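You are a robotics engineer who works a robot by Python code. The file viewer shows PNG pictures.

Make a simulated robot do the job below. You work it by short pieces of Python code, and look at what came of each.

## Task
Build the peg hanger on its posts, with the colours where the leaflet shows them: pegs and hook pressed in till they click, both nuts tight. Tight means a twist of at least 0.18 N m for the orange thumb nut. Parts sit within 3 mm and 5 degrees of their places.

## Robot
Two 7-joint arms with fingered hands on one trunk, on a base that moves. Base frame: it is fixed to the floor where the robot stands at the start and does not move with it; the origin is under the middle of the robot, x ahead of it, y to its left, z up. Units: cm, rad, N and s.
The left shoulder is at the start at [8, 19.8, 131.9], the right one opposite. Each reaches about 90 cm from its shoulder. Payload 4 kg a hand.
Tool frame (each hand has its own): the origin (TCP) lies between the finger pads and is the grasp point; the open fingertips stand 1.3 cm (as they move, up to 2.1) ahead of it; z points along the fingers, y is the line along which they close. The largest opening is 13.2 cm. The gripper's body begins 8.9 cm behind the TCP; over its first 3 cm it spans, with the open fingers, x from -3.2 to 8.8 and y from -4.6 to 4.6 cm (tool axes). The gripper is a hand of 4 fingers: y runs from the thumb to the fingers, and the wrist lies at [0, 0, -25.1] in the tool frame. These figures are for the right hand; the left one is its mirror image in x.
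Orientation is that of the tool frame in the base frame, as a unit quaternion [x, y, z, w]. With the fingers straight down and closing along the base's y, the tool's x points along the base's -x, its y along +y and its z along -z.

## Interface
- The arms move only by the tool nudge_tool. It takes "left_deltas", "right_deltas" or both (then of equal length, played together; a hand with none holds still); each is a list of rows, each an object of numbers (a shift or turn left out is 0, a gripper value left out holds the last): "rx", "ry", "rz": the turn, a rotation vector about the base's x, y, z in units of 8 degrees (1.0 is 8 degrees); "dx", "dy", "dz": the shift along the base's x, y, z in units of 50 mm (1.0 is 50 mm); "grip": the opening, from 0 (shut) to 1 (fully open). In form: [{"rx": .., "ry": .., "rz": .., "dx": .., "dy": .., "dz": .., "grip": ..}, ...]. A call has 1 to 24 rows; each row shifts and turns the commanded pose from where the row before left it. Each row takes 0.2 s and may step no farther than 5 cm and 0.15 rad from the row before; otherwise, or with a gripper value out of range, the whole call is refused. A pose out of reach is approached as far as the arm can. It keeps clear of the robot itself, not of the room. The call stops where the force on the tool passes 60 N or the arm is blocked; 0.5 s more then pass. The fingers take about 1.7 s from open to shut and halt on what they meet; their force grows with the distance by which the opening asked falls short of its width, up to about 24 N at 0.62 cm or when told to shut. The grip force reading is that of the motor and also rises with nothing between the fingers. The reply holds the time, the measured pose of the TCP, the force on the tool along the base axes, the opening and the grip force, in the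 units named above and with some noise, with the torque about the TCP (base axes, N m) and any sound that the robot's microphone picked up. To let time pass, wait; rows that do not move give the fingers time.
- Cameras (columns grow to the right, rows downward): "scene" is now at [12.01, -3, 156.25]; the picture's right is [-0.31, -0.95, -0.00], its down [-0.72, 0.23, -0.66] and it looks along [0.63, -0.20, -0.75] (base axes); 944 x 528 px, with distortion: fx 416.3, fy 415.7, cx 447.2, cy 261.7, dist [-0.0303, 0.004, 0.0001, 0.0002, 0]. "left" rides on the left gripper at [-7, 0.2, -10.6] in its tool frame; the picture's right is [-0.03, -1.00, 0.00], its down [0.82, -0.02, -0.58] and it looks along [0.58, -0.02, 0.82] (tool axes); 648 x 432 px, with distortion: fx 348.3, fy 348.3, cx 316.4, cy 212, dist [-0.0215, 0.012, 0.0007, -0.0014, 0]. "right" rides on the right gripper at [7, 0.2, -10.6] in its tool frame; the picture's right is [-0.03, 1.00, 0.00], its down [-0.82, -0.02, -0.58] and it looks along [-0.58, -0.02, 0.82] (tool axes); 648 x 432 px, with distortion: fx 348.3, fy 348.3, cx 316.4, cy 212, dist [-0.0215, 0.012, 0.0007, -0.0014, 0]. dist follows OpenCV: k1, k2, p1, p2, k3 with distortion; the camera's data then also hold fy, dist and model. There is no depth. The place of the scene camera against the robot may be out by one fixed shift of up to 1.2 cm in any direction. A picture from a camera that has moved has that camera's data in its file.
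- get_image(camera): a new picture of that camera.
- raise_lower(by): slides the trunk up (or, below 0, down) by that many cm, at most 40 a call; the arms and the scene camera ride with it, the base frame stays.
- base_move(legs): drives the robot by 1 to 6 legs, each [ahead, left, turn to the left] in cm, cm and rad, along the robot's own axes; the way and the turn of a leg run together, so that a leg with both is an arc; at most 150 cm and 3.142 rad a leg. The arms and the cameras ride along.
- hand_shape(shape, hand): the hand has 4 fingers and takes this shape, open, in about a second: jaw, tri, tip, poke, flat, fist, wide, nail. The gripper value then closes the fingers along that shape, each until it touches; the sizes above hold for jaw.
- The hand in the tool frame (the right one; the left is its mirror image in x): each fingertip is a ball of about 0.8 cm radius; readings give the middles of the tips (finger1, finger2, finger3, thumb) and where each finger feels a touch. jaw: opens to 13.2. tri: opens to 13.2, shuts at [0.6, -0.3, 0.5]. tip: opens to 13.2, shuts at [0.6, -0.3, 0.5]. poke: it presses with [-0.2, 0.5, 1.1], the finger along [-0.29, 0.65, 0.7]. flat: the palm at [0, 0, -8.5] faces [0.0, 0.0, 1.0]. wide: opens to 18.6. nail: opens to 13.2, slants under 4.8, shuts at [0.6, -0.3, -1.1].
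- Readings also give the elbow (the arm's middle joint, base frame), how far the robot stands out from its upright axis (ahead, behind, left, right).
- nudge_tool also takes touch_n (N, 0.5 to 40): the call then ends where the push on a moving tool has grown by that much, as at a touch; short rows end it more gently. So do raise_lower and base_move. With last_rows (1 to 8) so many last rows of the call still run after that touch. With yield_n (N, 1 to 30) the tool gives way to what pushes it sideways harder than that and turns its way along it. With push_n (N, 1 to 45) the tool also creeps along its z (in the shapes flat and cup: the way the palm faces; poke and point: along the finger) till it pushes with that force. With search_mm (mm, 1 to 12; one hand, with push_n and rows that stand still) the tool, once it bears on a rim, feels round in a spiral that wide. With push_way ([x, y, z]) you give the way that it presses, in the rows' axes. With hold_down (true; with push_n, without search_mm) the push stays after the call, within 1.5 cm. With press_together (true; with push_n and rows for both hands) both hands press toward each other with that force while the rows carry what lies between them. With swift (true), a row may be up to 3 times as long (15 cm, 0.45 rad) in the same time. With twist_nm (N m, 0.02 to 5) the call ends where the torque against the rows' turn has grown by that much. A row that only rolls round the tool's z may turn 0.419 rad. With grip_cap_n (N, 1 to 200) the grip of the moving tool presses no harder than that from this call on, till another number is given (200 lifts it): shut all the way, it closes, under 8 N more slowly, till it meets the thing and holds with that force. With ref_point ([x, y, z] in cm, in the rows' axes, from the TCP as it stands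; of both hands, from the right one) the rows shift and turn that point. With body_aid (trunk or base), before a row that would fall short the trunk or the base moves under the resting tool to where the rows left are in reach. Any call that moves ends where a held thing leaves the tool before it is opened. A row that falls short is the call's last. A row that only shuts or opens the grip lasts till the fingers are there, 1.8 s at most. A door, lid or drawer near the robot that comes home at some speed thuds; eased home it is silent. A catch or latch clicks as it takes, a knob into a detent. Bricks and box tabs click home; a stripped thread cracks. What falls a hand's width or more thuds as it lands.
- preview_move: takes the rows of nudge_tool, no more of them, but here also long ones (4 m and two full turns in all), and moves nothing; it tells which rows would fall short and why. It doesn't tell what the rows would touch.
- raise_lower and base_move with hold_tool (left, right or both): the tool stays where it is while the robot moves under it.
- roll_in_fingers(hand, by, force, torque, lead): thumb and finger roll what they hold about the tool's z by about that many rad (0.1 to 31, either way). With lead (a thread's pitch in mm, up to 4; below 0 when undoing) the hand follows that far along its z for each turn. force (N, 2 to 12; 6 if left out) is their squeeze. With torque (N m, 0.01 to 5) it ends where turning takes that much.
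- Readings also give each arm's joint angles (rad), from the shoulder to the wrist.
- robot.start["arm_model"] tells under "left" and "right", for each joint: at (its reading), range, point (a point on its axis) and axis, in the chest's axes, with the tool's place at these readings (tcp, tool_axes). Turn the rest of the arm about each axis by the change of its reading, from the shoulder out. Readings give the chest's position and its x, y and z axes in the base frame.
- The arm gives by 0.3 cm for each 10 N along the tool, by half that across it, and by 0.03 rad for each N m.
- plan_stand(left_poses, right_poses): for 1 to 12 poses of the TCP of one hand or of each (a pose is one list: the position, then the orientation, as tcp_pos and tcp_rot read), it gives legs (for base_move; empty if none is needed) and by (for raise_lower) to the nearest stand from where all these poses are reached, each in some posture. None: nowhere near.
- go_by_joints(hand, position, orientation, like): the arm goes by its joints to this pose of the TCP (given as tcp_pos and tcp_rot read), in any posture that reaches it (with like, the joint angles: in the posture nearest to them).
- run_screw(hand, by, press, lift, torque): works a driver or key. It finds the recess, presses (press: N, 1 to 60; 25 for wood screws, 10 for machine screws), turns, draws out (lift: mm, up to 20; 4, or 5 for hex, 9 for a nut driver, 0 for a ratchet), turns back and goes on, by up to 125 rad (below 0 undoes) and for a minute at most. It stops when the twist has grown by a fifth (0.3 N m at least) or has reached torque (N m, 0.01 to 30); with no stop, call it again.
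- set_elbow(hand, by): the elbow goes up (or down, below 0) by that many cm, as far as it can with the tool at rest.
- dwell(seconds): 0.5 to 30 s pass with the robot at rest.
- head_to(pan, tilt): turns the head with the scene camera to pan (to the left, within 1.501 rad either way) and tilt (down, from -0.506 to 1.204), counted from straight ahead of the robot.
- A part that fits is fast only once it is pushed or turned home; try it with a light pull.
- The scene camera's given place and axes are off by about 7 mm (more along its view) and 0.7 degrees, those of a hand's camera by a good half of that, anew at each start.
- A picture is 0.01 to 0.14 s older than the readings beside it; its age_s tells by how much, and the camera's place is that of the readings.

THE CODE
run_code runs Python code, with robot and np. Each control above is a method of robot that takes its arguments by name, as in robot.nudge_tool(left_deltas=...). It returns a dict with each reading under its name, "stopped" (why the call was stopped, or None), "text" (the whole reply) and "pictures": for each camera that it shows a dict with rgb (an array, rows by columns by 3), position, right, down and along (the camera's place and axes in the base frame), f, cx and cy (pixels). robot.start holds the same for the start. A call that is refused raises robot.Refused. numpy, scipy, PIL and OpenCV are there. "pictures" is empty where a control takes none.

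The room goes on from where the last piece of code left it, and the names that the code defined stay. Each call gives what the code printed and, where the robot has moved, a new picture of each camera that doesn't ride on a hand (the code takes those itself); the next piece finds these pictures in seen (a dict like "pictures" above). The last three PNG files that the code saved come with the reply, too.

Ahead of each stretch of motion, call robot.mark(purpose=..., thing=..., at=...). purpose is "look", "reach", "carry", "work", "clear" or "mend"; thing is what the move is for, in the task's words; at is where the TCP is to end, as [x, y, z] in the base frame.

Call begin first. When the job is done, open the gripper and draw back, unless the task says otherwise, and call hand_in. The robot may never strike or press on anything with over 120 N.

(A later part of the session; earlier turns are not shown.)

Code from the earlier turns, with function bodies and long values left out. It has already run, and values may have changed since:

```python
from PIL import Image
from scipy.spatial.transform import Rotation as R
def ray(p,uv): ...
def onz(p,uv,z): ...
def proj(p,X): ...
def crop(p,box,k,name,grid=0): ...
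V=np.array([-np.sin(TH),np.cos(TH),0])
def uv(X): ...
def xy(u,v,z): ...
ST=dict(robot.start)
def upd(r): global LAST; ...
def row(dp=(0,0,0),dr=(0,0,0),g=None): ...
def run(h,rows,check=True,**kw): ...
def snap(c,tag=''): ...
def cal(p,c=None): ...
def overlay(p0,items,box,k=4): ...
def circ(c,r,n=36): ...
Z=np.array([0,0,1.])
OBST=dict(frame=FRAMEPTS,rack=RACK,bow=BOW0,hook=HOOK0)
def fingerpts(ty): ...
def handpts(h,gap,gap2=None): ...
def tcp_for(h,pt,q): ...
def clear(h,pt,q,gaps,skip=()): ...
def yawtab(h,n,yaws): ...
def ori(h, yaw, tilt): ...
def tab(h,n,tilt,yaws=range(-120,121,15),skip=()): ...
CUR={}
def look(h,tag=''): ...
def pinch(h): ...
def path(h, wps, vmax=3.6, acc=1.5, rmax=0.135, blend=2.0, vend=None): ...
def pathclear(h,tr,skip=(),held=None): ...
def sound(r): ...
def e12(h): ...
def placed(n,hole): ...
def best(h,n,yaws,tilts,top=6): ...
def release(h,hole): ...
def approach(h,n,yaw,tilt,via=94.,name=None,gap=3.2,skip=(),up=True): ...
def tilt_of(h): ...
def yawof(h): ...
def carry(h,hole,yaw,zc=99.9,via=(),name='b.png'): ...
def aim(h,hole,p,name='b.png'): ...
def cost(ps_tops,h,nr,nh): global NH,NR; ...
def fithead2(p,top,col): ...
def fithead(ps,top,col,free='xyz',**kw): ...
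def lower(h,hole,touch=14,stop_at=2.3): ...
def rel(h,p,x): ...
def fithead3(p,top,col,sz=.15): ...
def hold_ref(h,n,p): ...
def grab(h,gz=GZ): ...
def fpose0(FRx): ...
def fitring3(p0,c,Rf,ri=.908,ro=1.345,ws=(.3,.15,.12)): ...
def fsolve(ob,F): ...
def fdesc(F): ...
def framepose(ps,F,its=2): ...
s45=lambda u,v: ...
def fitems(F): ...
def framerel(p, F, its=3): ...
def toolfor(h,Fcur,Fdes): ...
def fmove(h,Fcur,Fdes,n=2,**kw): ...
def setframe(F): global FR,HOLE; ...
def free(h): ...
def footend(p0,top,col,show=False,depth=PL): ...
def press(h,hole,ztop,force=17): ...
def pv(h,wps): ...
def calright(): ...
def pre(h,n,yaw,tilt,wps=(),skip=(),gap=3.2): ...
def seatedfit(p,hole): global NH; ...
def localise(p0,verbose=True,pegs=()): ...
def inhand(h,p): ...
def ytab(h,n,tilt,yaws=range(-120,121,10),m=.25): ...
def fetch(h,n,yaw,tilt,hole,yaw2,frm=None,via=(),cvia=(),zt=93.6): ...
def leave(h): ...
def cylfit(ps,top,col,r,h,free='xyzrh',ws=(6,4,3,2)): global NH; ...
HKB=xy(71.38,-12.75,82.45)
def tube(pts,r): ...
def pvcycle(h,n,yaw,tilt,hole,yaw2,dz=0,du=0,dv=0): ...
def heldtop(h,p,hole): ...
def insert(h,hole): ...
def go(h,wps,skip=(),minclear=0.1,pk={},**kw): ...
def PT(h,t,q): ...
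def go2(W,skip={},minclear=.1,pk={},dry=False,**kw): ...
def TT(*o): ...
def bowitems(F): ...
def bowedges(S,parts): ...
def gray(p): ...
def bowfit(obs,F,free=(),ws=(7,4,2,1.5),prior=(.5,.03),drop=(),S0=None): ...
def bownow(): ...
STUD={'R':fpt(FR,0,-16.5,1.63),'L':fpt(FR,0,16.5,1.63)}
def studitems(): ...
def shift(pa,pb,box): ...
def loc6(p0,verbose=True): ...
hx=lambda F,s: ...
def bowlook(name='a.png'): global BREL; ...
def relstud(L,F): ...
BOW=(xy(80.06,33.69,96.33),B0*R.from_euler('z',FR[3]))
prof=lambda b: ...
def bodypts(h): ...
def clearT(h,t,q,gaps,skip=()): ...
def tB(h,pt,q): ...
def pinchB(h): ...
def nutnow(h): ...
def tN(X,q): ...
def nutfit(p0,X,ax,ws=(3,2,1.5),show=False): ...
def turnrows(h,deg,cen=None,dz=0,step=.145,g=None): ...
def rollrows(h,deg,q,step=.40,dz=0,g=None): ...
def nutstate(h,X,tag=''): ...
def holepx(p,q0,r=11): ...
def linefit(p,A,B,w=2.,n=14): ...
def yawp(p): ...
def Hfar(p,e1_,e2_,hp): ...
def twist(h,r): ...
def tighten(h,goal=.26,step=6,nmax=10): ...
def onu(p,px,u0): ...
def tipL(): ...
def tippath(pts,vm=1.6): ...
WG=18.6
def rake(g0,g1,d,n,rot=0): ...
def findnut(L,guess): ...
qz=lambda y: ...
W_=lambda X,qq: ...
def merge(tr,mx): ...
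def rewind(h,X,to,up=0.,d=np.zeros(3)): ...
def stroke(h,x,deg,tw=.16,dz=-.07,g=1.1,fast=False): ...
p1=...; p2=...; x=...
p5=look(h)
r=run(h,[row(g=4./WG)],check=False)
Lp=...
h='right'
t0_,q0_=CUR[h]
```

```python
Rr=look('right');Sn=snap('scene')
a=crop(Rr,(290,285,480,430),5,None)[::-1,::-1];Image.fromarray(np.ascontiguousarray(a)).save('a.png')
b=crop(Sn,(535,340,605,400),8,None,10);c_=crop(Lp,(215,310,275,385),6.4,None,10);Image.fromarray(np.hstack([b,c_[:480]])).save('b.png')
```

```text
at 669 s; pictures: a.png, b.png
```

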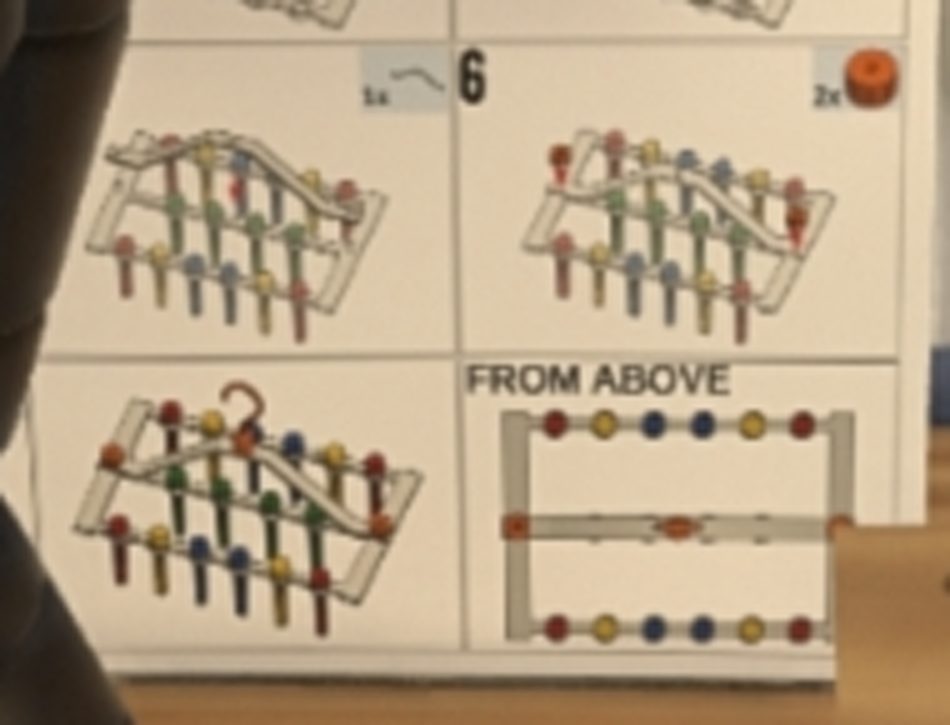

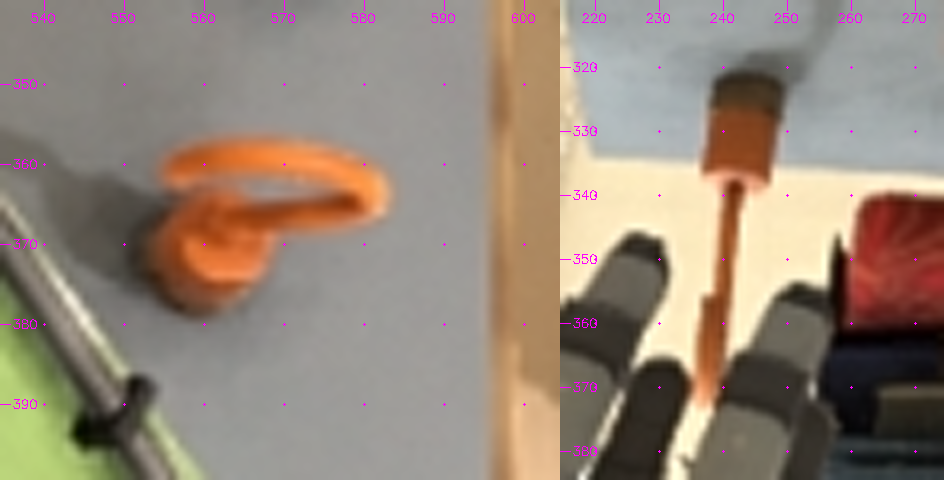

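```python
h='right';print(proj(cal(Sn),HKB),proj(cal(Lp),HKB));qH=ori(h,89,0);g=HKB-.7*Z
robot.mark(purpose='reach',thing='hook',at=list(tcp_for(h,g,qH)))
w=[(xy(72,1,92),ori(h,62,4),5.),(xy(71.4,-5.5,89),qH,4.6),(g+3.4*Z,qH,4.2)]
Rh1=go(h,w);print(ST['right_joint angles'],uv(np.array(ST['right_elbow'])))
xh,info=cylfit([Rh1],HKB,'o',1.16,2.3,'xy',ws=(8,6,4,2));print(None if xh is None else uv(xh[:3]),info)
Image.fromarray(overlay(Rh1,[(circ(HKB,1.16),(255,0,255))],(170,0,480,330),3)).save('a.png')
```

```text
[562.8 369.3] [242.27 337.26]
go right 16 rows; clear (1.86, 'hook') t 673.2 stop None pinch [ 71.34 -12.69  85.19] err [-0.04  0.06  0.04] F [0.6, 0.4, -0.4] gap 4.12 []
[-0.122, -0.489, 0.346, 1.908, 2.358, 2.208, -0.646] [ 41.07 -14.62 108.66]
[ 71.49 -12.73  82.45] ([59], 0.69)
at 673 s; pictures: scene, a.png
```

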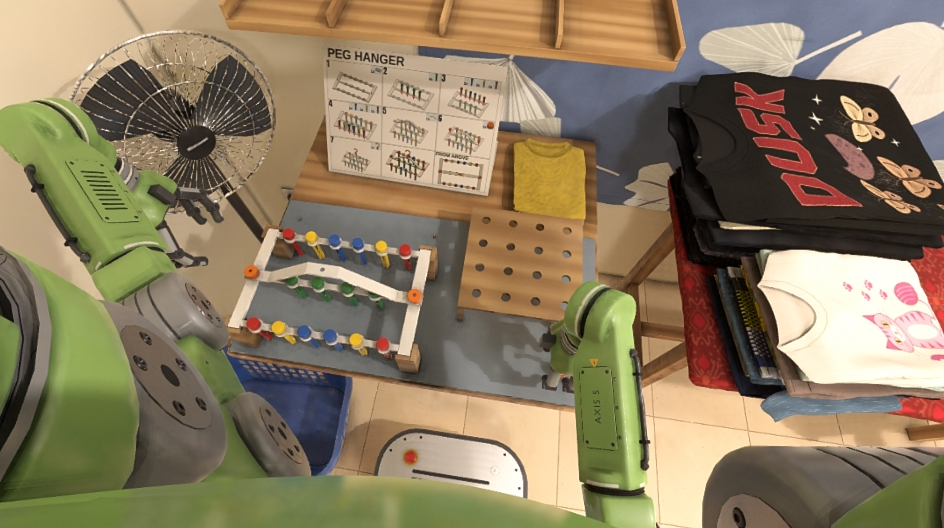

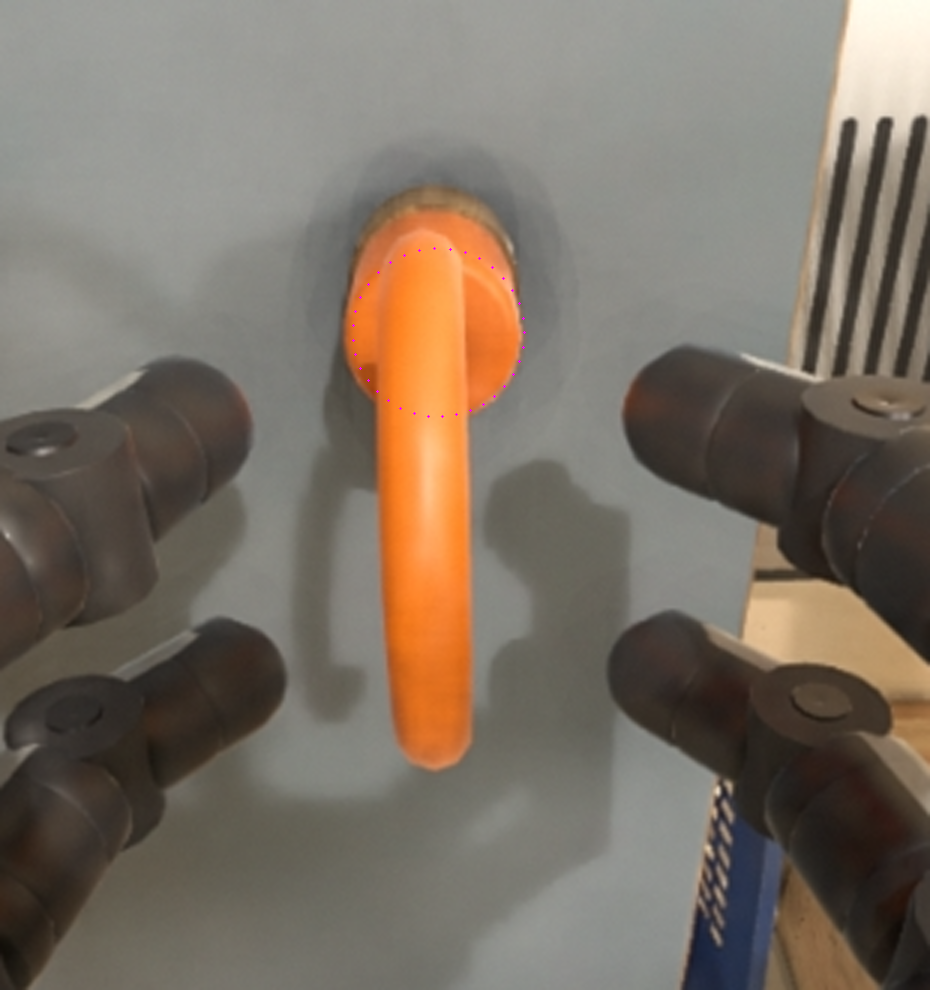

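```python
c=cal(Rh1);A_=uv(onz(c,(170+423/3-.33,300/3),88.2));B_=uv(onz(c,(170+432/3-.33,735/3),88.4));print(A_,B_,'loop yaw',np.degrees(np.arctan2(-(B_[0]-A_[0]),B_[1]-A_[1])))
def onv(p,px,v0): o,d=ray(cal(p),px);return uv(o+d*(v0-o@V)/(d@V))
print('loop top',onv(Lp,(237.3,373.5),-12.7),'base top',onv(Lp,(242,338),-12.7),'base bottom',onv(Lp,(243.5,326.5),-11.6))
xh,info=cylfit([Rh1],xh[:3],'o',1.2,2.3,'xyr',ws=(4,2));print(uv(xh[:3]),xh[3:],info);HKB=xh[:3].copy();HR_=1.2
d=HKB-.62*Z-pinch(h);print(uv(d))
r=run(h,[row(np.r_[d[:2],d[2]*.35]),row(d[2]*.4*Z),row(d[2]*.25*Z),row(),row(g=1.2/13.2)],check=False);Rh2=look(h)
print(r['stopped'],ST['right_finger_gap'],ST['right_grasp_force'],ST['right_force'],r.get('right_touch'),uv(pinch(h)))
ok=r.get('right_touch') and r['right_touch'][0] is not None and r['right_touch'][3] is not None and ST['right_grasp_force']>8
Image.fromarray(crop(Rh2,(170,0,480,400),2.5,None)).save('a.png');print(ok)
```

```text
[ 71.43 -15.04  88.2 ] [ 71.56 -10.77  88.4 ] loop yaw -1.7969196068793831
loop top [ 71.46 -12.7   89.93] base top [ 71.35 -12.7   82.63] base bottom [ 71.41 -11.6   80.51]
[ 71.47 -12.69  82.45] [1.2 2.3] ([60], 0.12)
[ 0.13  0.01 -3.36]
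None 1.83 24.5 [0.2, 0.0, -0.1] [[1.78, 1.26, 0.46], None, None, [1.62, -1.05, 0.39]] [ 71.5  -12.83  81.82]
True
at 675 s; pictures: scene, a.png
```

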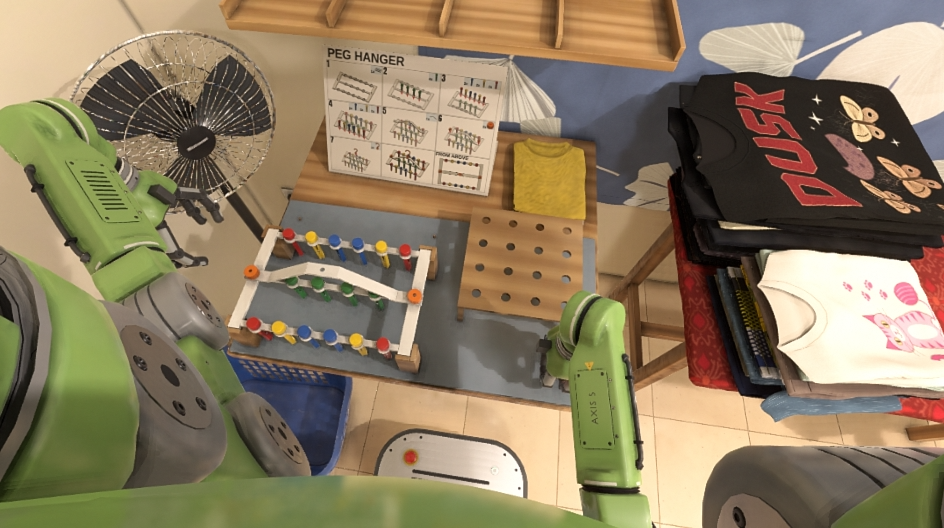

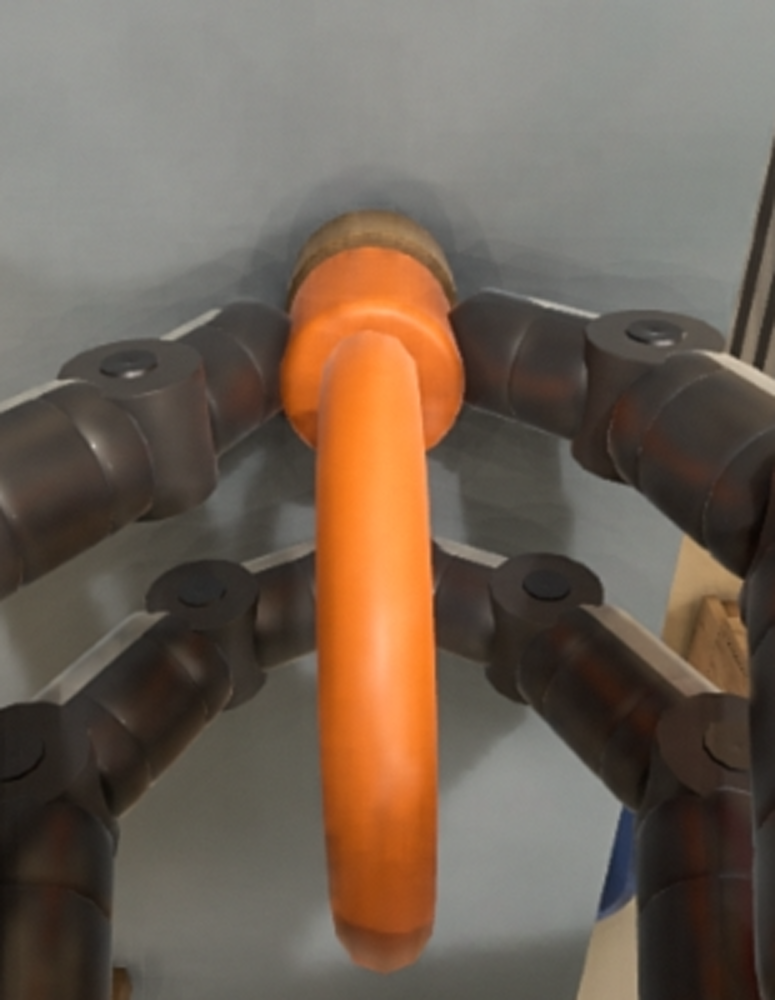

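```python
OBST.pop('hook',None);t,q=CUR[h];p0=pinch(h);HREL=q.inv().apply(HKB-t)
q2=R.from_euler('z',np.radians(.6))*q;tg=np.r_[BOW[0][:2],101.5]
robot.mark(purpose='carry',thing='hook',at=list(tcp_for(h,BOW[0]+1.4*Z,q2)))
w=[(p0+4.5*Z,q),(xy(73.5,-2,93),q),(xy(77.5,16,101.5),q2),(tg+.4*Z-3*V,q2),(tg,q2)]
Rh3=go(h,w,pk=dict(vmax=3.4,acc=1.1));print(ST['right_joint angles'])
Lq=look('left');localise(Lq);localise(Rh3);CUR[h]=Rh3['tcp']
Fb,_=bowfit([(Rh3,('top','sR'))],BOW,prior=(.3,.004))
Image.fromarray(np.hstack([overlay(Rh3,bowitems(BOW),(200,0,440,240),3),overlay(Lq,bowitems(BOW),(240,280,360,400),6)])).save('a.png')
```

```text
go right 21 rows; clear (1.76, 'rack') t 680.1 stop None pinch [ 80.09  33.75 101.45] err [ 0.03  0.06 -0.05] F [0.9, 0.4, -0.5] gap 1.73 ['right_touch: [[1.83, 1.18, 0.37], -, -, [1.68, -1.17, 0.48]]']
[-0.991, 0.838, 0.124, 0.874, 2.292, 2.321, 0.143]
  loc ['f0', 'f1', 'f2', 'f3', 'f4'] [ 0.2  -0.01  0.22] sd [0.04 0.13 0.1 ] res 0.68
  loc ['f3', 'n3'] [0.08 0.04 0.08] sd [0.03 0.04 0.07] res 0.97
bow [79.97 33.7  96.44] rpy [ 0.08  0.01 -1.11] {} n [39] res 0.08 sd [0.   0.01 0.03] [0.27 0.23 0.13]
at 680 s; pictures: scene, a.png
```

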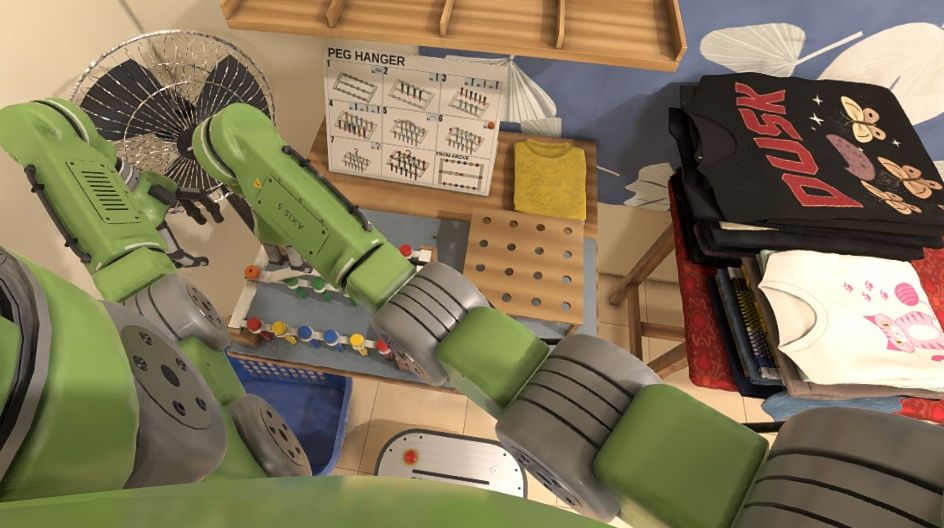

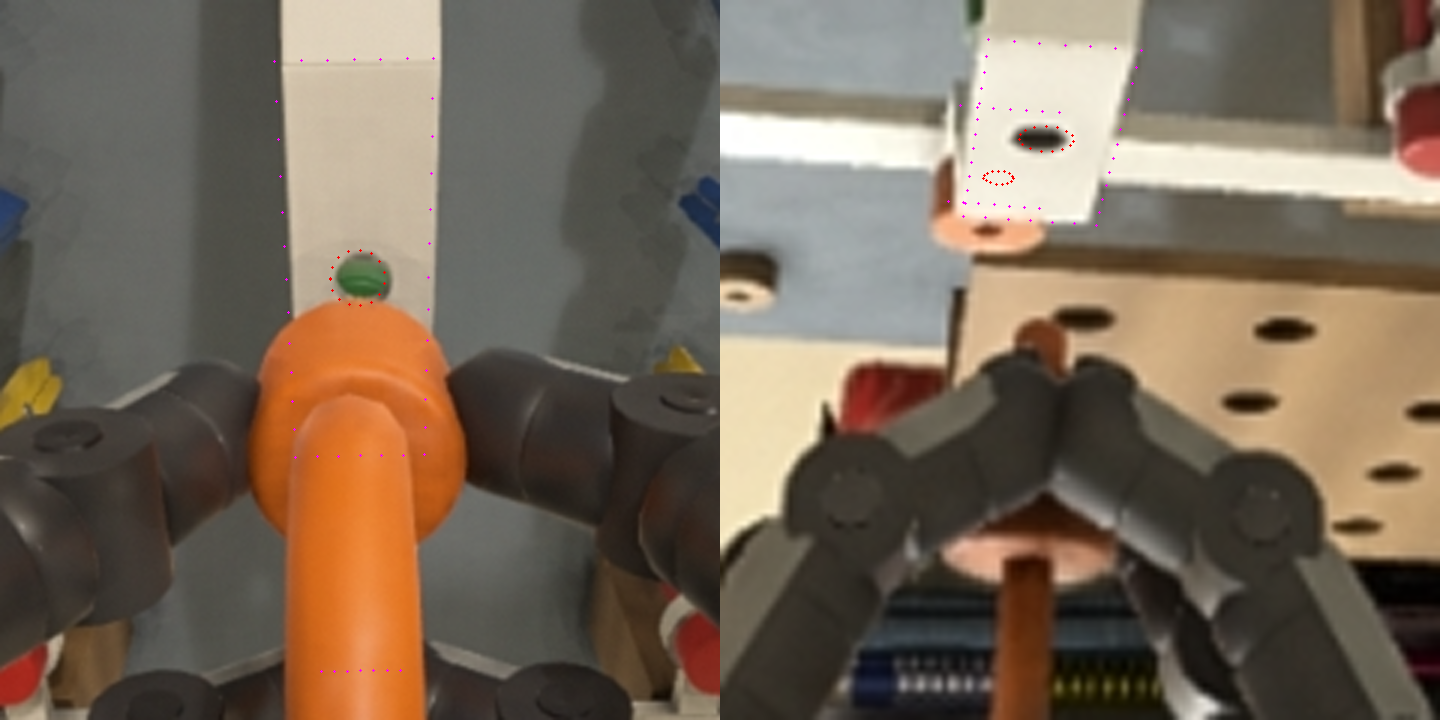

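```python
t,q=CUR[h]
def hookfit(p,X):
    x,info=cylfit([p],X,'o',1.2,2.1,'xyz',ws=(5,3,2));t,q=p['tcp'];return x[:3],q.inv().apply(x[:3]-t),info
xa=hookfit(Rh2,HKB);xb=hookfit(Rh3,t+q.apply(HREL));print(uv(xa[0]),xa[1:],uv(xb[0]),xb[1:],HREL)
print('base-hole',uv(xb[0]-Fb[0]),'pinch-hole',uv(pinch(h)-Fb[0]))
print([shift(Rh2,Rh3,b) for b in ((300,110,340,160),(295,360,350,395))])
hl=onv(Lq,(293.0,302.7),33.7);pt=onv(Lq,(293.2,335.5),33.7);st=onv(Lq,(290.5,376),33.7);print('left view hole',hl,'pin',pt,'stem',st)
Image.fromarray(np.hstack([crop(Rh2,(250,60,390,420),2.4,None),crop(Rh3,(250,60,390,420),2.4,None),crop(Lq,(240,290,350,432),6.085,None)[:864]])).save('a.png')
```

```text
[ 71.48 -12.78  82.86] (array([ 1.75,  0.02, -0.54]), ([30], 0.09)) [ 80.16  33.94 102.37] (array([ 1.64,  0.02, -0.34]), ([33], 0.09)) [ 1.66  0.04 -0.13]
base-hole [0.19 0.24 5.93] pinch-hole [0.2  0.08 5.09]
[(array([-1.61, -0.96], dtype=float32), 0.732), (array([ 1.74, -0.67], dtype=float32), 0.544)]
left view hole [79.98 33.7  96.34] pin [80.15 33.7  99.42] stem [ 80.11  33.7  102.75]
at 680 s; pictures: a.png
```

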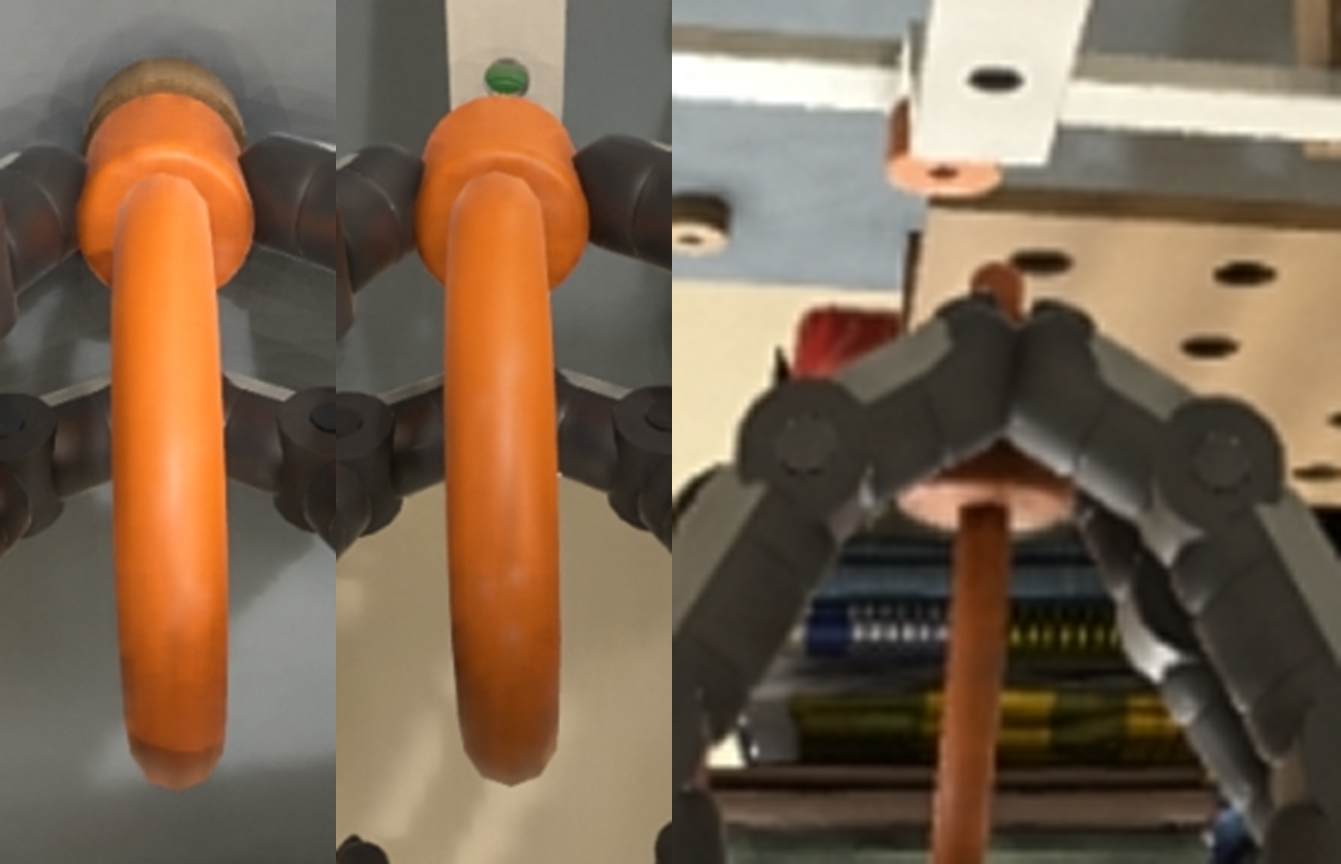

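```python
r=run(h,[row(xy(-.1,-.13,-1.2)),row(xy(-.08,-.11,-.9)),row(-.4*Z),row()],check=False);Rh4=look(h);Lr=look('left');localise(Lr);localise(Rh4);CUR[h]=Rh4['tcp']
Fb2,_=bowfit([(Rh4,('top','sR'))],Fb,prior=(.3,.004),drop=('h',));t,q=CUR[h];xb=hookfit(Rh4,t+q.apply([1.62,.02,-.3]));print(xb[1:],'base-hole',uv(xb[0]-Fb2[0]),'pinch-hole',uv(pinch(h)-Fb2[0]),ST['right_force'])
Image.fromarray(np.hstack([overlay(Rh4,bowitems(Fb2),(200,0,440,240),3),crop(Lr,(260,280,330,350),720/70,None,10)])).save('a.png')
```

```text
loc ['f0', 'f1', 'f2', 'f3', 'f4'] [ 0.21 -0.02  0.23] sd [0.04 0.14 0.1 ] res 0.66
  loc ['f2', 'f3', 'n3', 'f5', 'n5'] [0.13 0.01 0.23] sd [0.02 0.02 0.04] res 0.69
bow [79.98 33.71 96.36] rpy [-0.02  0.01 -0.84] {} n [25] res 0.09 sd [0.01 0.01 0.04] [0.27 0.24 0.17]
(array([ 1.71,  0.01, -0.36]), ([34], 0.17)) base-hole [ 0.02 -0.14  3.68] pinch-hole [ 0.02 -0.23  2.82] [0.0, 0.6, 0.0]
at 682 s; pictures: scene, a.png
```

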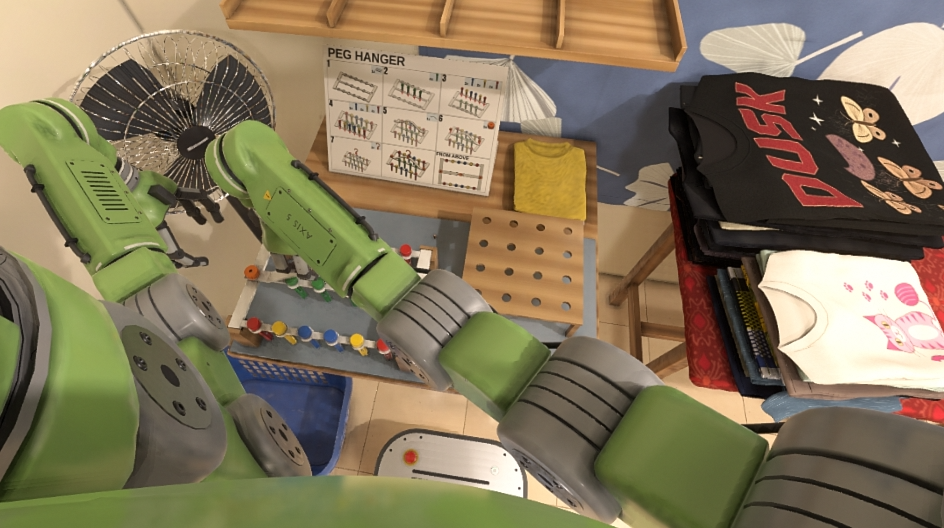

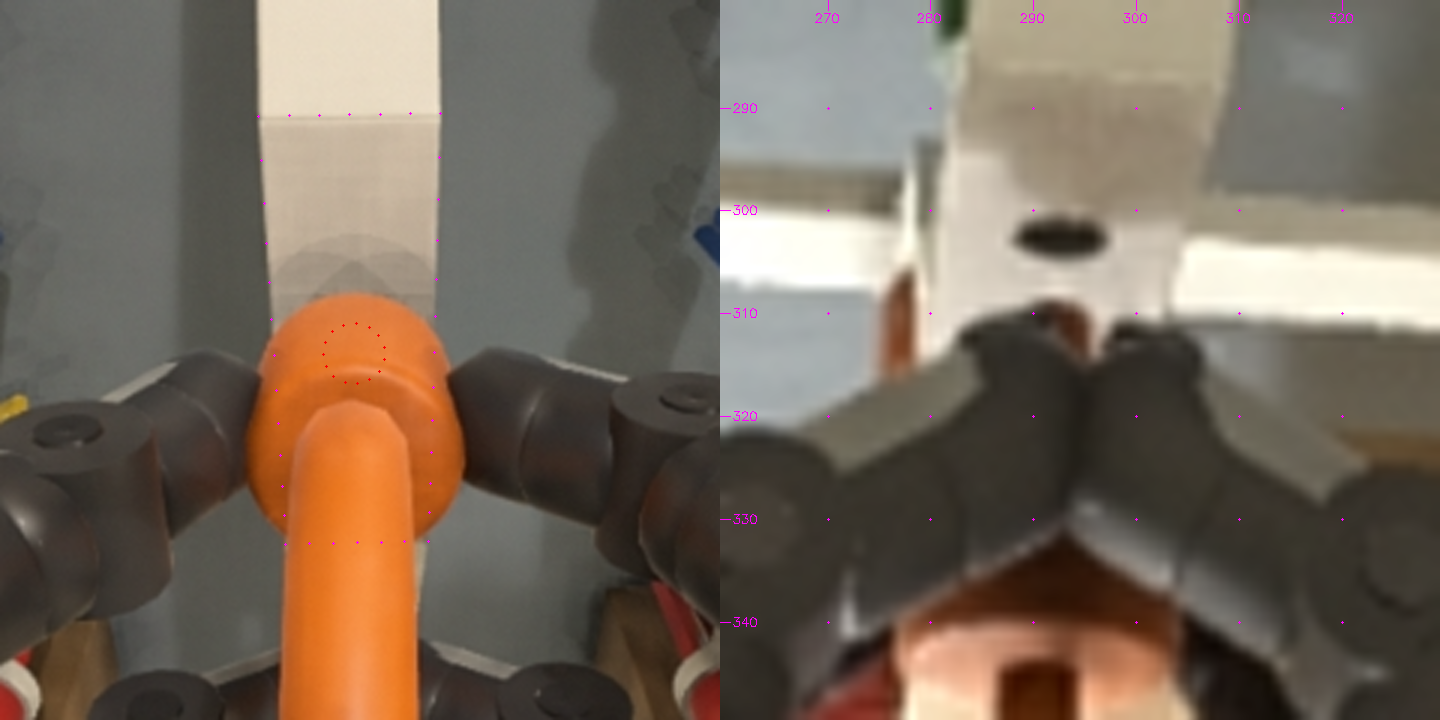

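```python
c=cal(Rh4);E=linefit(Rh4,(314,97.6),(324,97.4),w=2,n=5);print(E.mean(0))
c2=cal(Rh2);E2=linefit(Rh2,(314,98.6),(324,98.4),w=2.5,n=5);print(E2.mean(0),[uv(onz(c2,E2.mean(0),z))[1]+1.2 for z in (80.3,80.5)],'known v',uv(HKB)[1],'pinch z',uv(Rh2['tcp'][0])[2]-.5)
for zb in (80.3,80.5):
    z=zb+(Rh4['tcp'][0][2]-Rh2['tcp'][0][2]);print(zb,z-Fb2[0][2],uv(onz(c,E.mean(0),z))[1]+1.2-uv(Fb2[0])[1])
print('left: top',onv(Lr,(290.5,343.5),33.7),'pin',onv(Lr,(292.4,311),33.7),'hole',onv(Lr,(292.7,302.7),33.7))
```

```text
[319.63  97.77]
[319.    98.56] [np.float64(-12.59192510133116), np.float64(-12.653932292239503)] known v -12.68501490698165 pinch z 81.8130110083059
80.3 1.3097440597070857 -0.022877301358654734
80.5 1.5097440597070886 -0.08559845058243098
left: top [ 79.96  33.7  100.12] pin [79.96 33.7  97.16] hole [79.94 33.7  96.34]
at 682 s; pictures: none, as the robot has not moved
```

```python
robot.mark(purpose='work',thing='hook',at=list(tcp_for(h,BOW[0]+1.3*Z,CUR[h][1])))
tz0=np.array(ST['right_tcp_pos'])
r=run(h,[row(xy(-.01,.09,-.35))]+[row(-.2*Z)]*8,check=False,touch_n=5);print(r['stopped'],ST['right_force'],r.get('heard'),uv(np.array(ST['right_tcp_pos'])-tz0))
Rh5=look(h);Ls=look('left');localise(Rh5);CUR[h]=Rh5['tcp']
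Fb3,_=bowfit([(Rh5,('top','sR'))],Fb2,prior=(.3,.004),drop=('h',));t,q=CUR[h];xb=hookfit(Rh5,t+q.apply([1.62,.02,-.3]));print(xb[1:],'base-hole',uv(xb[0]-Fb3[0]),'pinch-hole',uv(pinch(h)-Fb3[0]),r.get('right_touch'))
Image.fromarray(np.hstack([crop(Rh5,(200,0,440,400),1.8,None),crop(Ls,(250,280,340,400),6,None,10)])).save('a.png')
```

```text
stopped in row 9 (right hand): the force on the tool changed by as much as was asked; the commanded pose now lies on the row's line, as far along as the tool got [-1.2, -1.1, 1.4] snap [ 0.02  0.21 -1.6 ]
  loc ['f2', 'f3', 'n3', 'f5'] [0.13 0.13 0.2 ] sd [0.02 0.02 0.04] res 1.22
bow [79.99 33.72 96.4 ] rpy [ 0.01  0.02 -1.05] {} n [24] res 0.04 sd [0.01 0.01 0.03] [0.23 0.23 0.16]
(array([ 1.69,  0.02, -0.32]), ([35], 0.24)) base-hole [0.02 0.06 2.02] pinch-hole [ 0.03 -0.06  1.21] [[1.81, 1.19, 0.47], None, None, [1.75, -1.06, 0.49]]
at 684 s; pictures: scene, a.png
```

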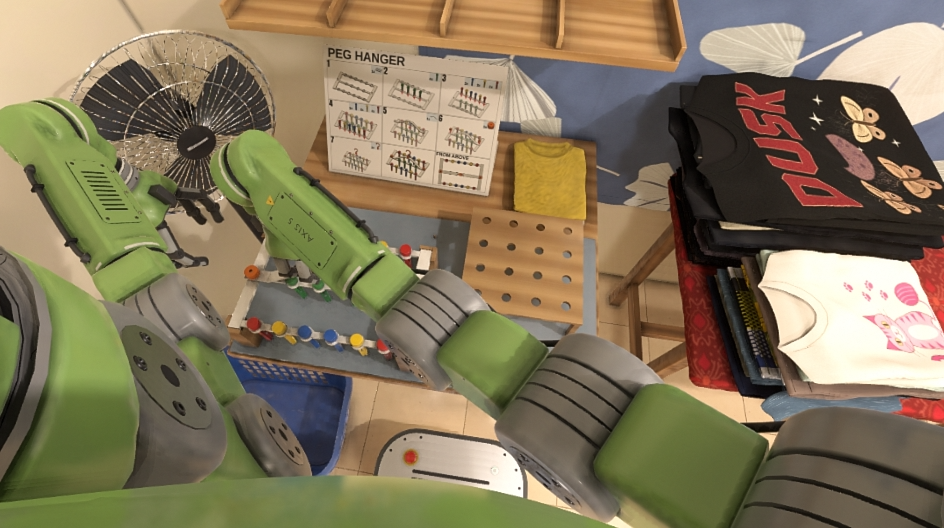

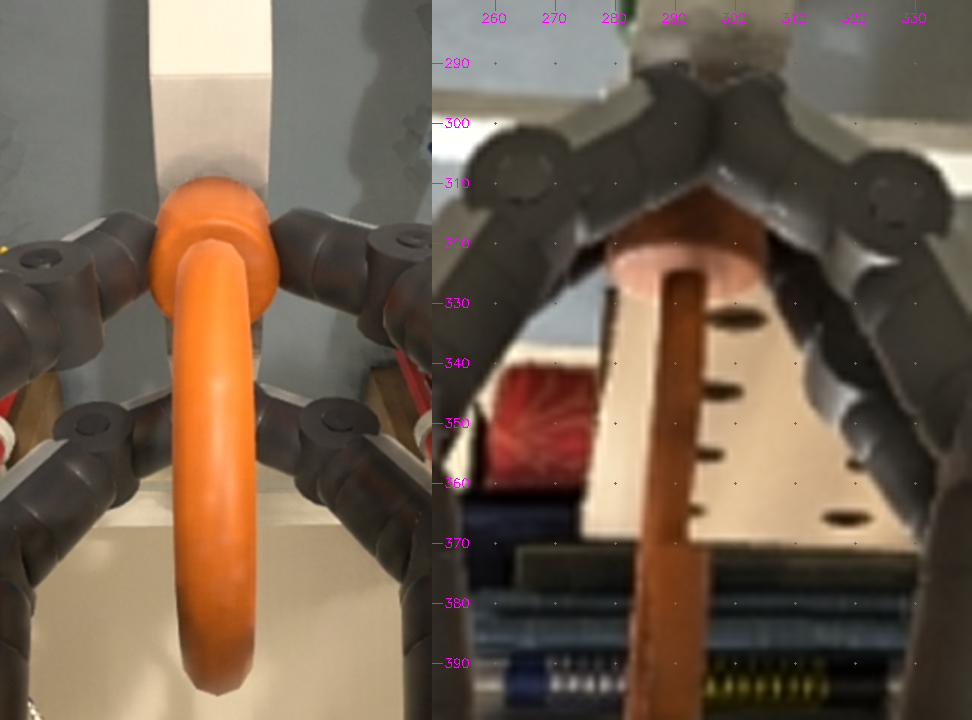

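```python
r=run(h,[row(-.15*Z)]*5,check=False,touch_n=12);print(r['stopped'],ST['right_force'],r.get('heard'))
Rh6=look(h);localise(Rh6);CUR[h]=Rh6['tcp']
Fb4,_=bowfit([(Rh6,('top','sR'))],Fb3,prior=(.3,.004),drop=('h',));t,q=CUR[h];xb=hookfit(Rh6,t+q.apply([1.62,.02,-.3]));print(xb[1:],'base-hole',uv(xb[0]-Fb4[0]),r.get('right_touch'))
for p,F in ((Rh5,Fb3),(Rh6,Fb4)):
    E=linefit(p,(314,98.5),(324,98.3),w=3,n=5).mean(0);print(E,uv(onz(cal(p),E,F[0][2]))[1]+1.2-uv(F[0])[1])
Image.fromarray(np.hstack([crop(Rh5,(240,20,400,200),4,None),crop(Rh6,(240,20,400,200),4,None)])).save('a.png')
```

```text
stopped in row 5 (right hand): the force on the tool changed by as much as was asked; the commanded pose now lies on the row's line, as far along as the tool got [-0.7, -0.9, 2.0] None
  loc ['f2', 'f3', 'n3'] [0.11 0.1  0.19] sd [0.03 0.02 0.05] res 0.74
bow [80.01 33.69 96.39] rpy [ 0.04  0.01 -1.07] {} n [24] res 0.03 sd [0.01 0.01 0.03] [0.23 0.23 0.13]
(array([ 1.68,  0.03, -0.34]), ([34], 0.22)) base-hole [0.01 0.05 2.03] [[1.83, 1.15, 0.45], None, None, [1.77, -1.1, 0.47]]
[318.98  97.51] 0.048651195850546
[318.99  98.1 ] 0.04951119330088005
at 686 s; pictures: scene, a.png
```

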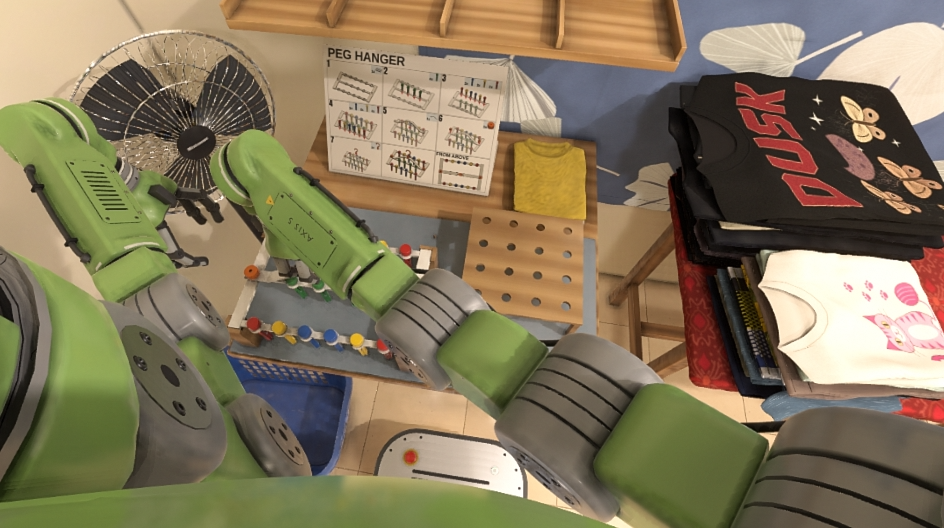

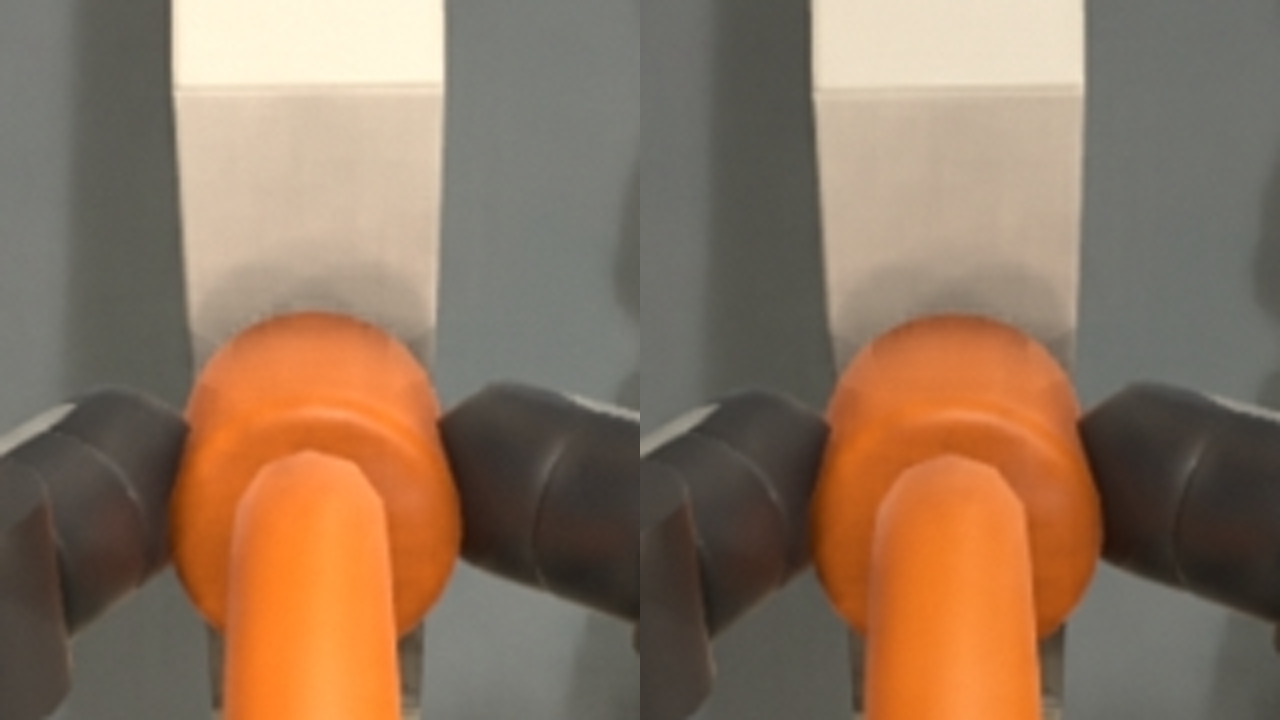

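```python
robot.mark(purpose='clear',thing='hook',at=list(xy(76,4,103)))
r=run(h,[row(g=5./13.2)],check=False);print(r.get('right_touch'),ST['right_finger_gap'],ST['right_force'],r.get('heard'))
if r.get('right_touch') is None and ST['right_finger_gap']>4.4:
    look(h);p0=pinch(h);q=CUR[h][1]
    an=np.linspace(0,2*np.pi,60);OBST['hook']=np.vstack([np.array([BOW[0]+xy(du,2.65*np.cos(a),6.85+2.65*np.sin(a)-2) for a in an for du in(-.35,.35)]),circ(BOW[0]+2*Z,1.2),circ(BOW[0]+1*Z,1.2)])
    Rz_=go(h,[(p0+2.2*Z-.6*V,q,5.5),(xy(79.9,22,101),q,6.),(xy(77,2,100),ori(h,80,12),7.)]);localise(Rz_)
    Lz=look('left');localise(Lz);Sz=snap('scene')
    Image.fromarray(np.hstack([Lz['rgb'],Rz_['rgb']])).save('a.png');crop(Sz,(210,200,470,390),5,'b.png')
```

```text
None 4.92 [0.0, -0.3, -0.2] None
go right 12 rows; clear (1.01, 'hook') t 691.0 stop None pinch [ 77.03   1.74 100.11] err [ 0.03 -0.26  0.11] F [0.8, -0.4, -0.9] gap 6.87 []
  loc ['f0', 'f1', 'n1', 'f2', 'n2', 'f3', 'n3', 'f4', 'n4', 'f5', 'n5'] [0.2  0.15 0.17] sd [0.05 0.08 0.05] res 1.05
  loc ['f0', 'n0', 'f1', 'f2', 'f3', 'f4'] [ 0.22 -0.1   0.22] sd [0.04 0.14 0.1 ] res 0.87
at 691 s; pictures: scene, a.png, b.png
```

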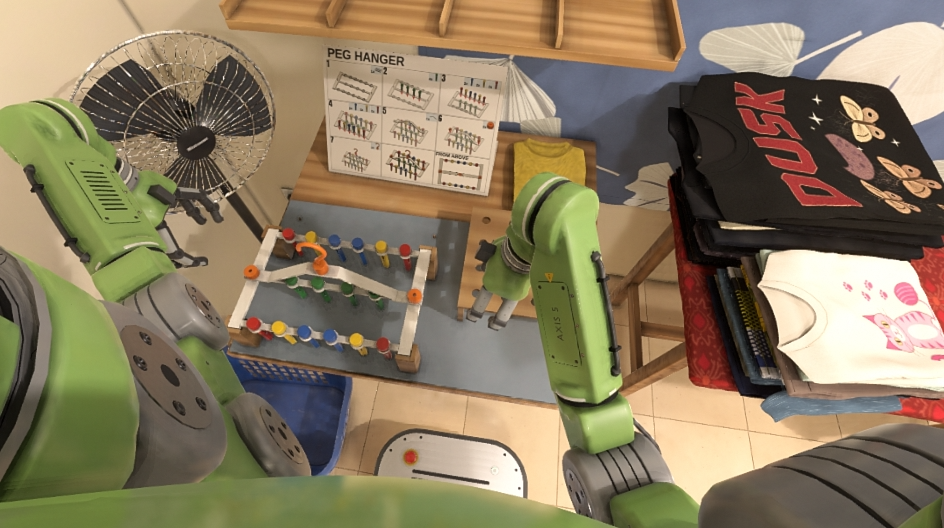

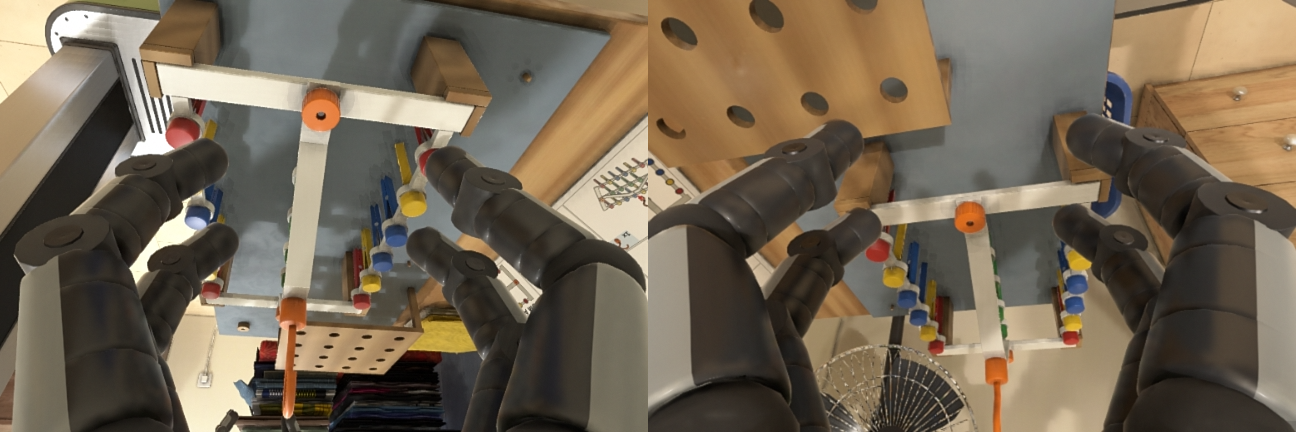

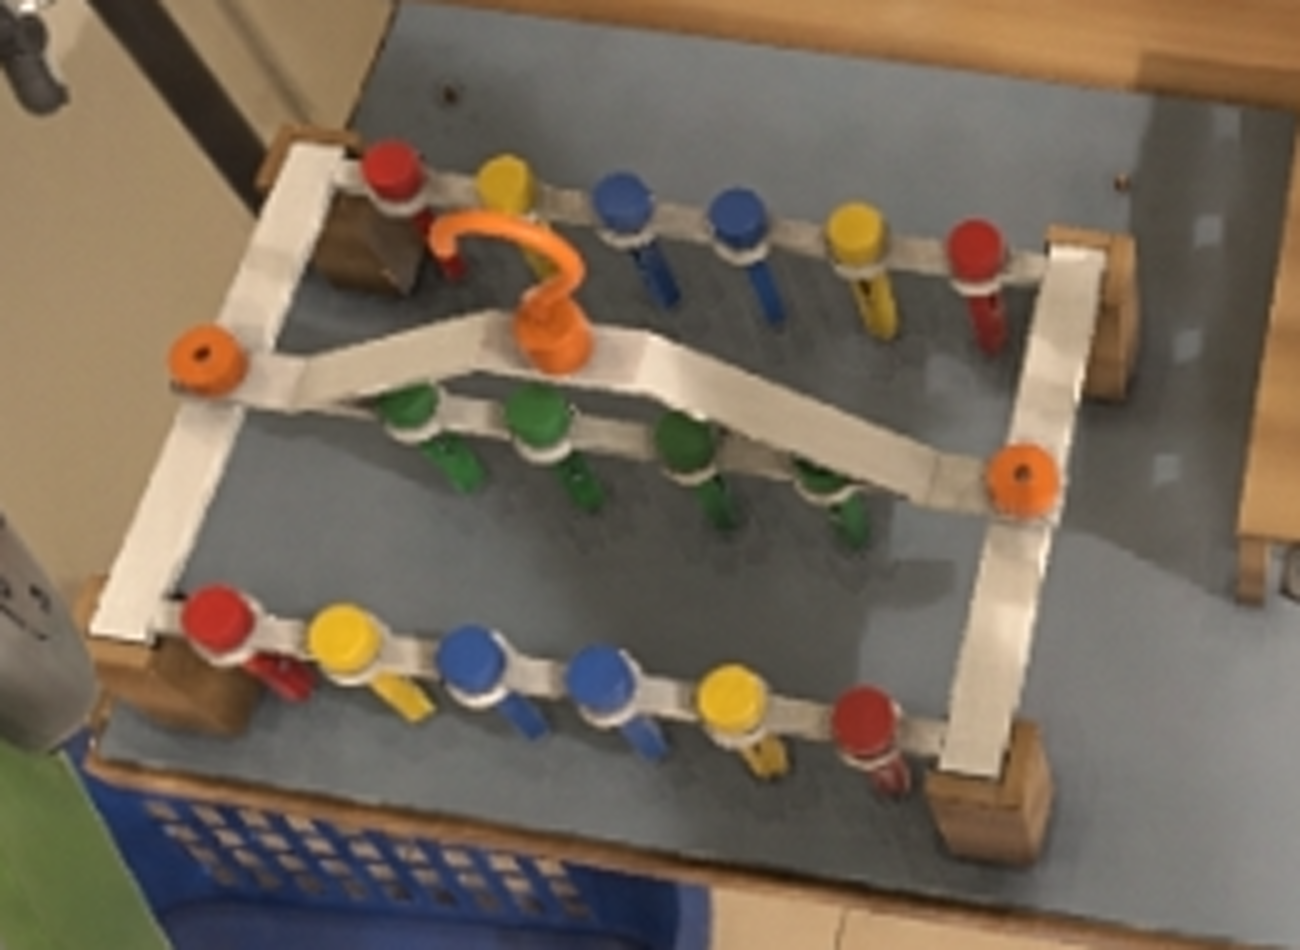

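```python
for nm,p in (('L',Lz),('R',Rz_)):
    print(nm);loc6(p)
FL,_=bowfit([(Lz,('sL',)),(Rz_,('sR',))],BOW,prior=(.3,.01))
print('hook L',onv(Lz,(292,318),33.7),onv(Lz,(288.5,410),33.7),'hook R',onv(Rz_,(348,378),33.7),onv(Rz_,(350,425),33.7))
Image.fromarray(np.vstack([np.hstack([crop(Lz,(130,20,230,130),5,None),crop(Lz,(405,30,505,140),5,None),crop(Lz,(262,290,322,400),5,None)]),np.hstack([crop(Rz_,(175,130,275,240),5,None),crop(Rz_,(385,110,485,220),5,None),crop(Rz_,(318,322,378,432),5,None)])])).save('a.png')
print(uv(CUR['left'][0]),uv(CUR['right'][0]),ST['left_finger_gap'],ST['right_finger_gap'])
```

```text
L
F0 [-0.07  0.14  0.  ]
N0 [-0.06  0.11  0.  ]
F1 [-0.02  0.07  0.  ]
F2 [-0.04  0.    0.  ]
F3 [ 0.02 -0.03  0.  ]
F4 [ 0.04 -0.02  0.  ]
N5 [ 0.05 -0.04  0.  ]
R
F0 [-0.02 -0.12  0.  ]
F1 [-0.02 -0.12  0.  ]
N1 [0.02 0.11 0.  ]
F2 [-0.05 -0.09  0.  ]
N2 [-0.01  0.08  0.  ]
F3 [-0.03 -0.08  0.  ]
N3 [-0.03  0.08  0.  ]
F4 [-0.09 -0.14  0.  ]
N4 [-0.05  0.21  0.  ]
F5 [-0.01 -0.17  0.  ]
N5 [-0.04  0.08  0.  ]
bow [79.94 33.72 96.91] rpy [-0.61  0.08 -1.3 ] {} n [28, 23] res 0.12 sd [0.07 0.21 0.16] [0.86 0.28 0.09]
hook L [79.95 33.7  97.88] [ 80.08  33.7  105.22] hook R [80.01 33.7  98.16] [ 80.07  33.7  102.51]
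[ 79.73  53.92 102.48] [ 77.3    3.37 100.96] 6.86 6.87
at 691 s; pictures: a.png
```

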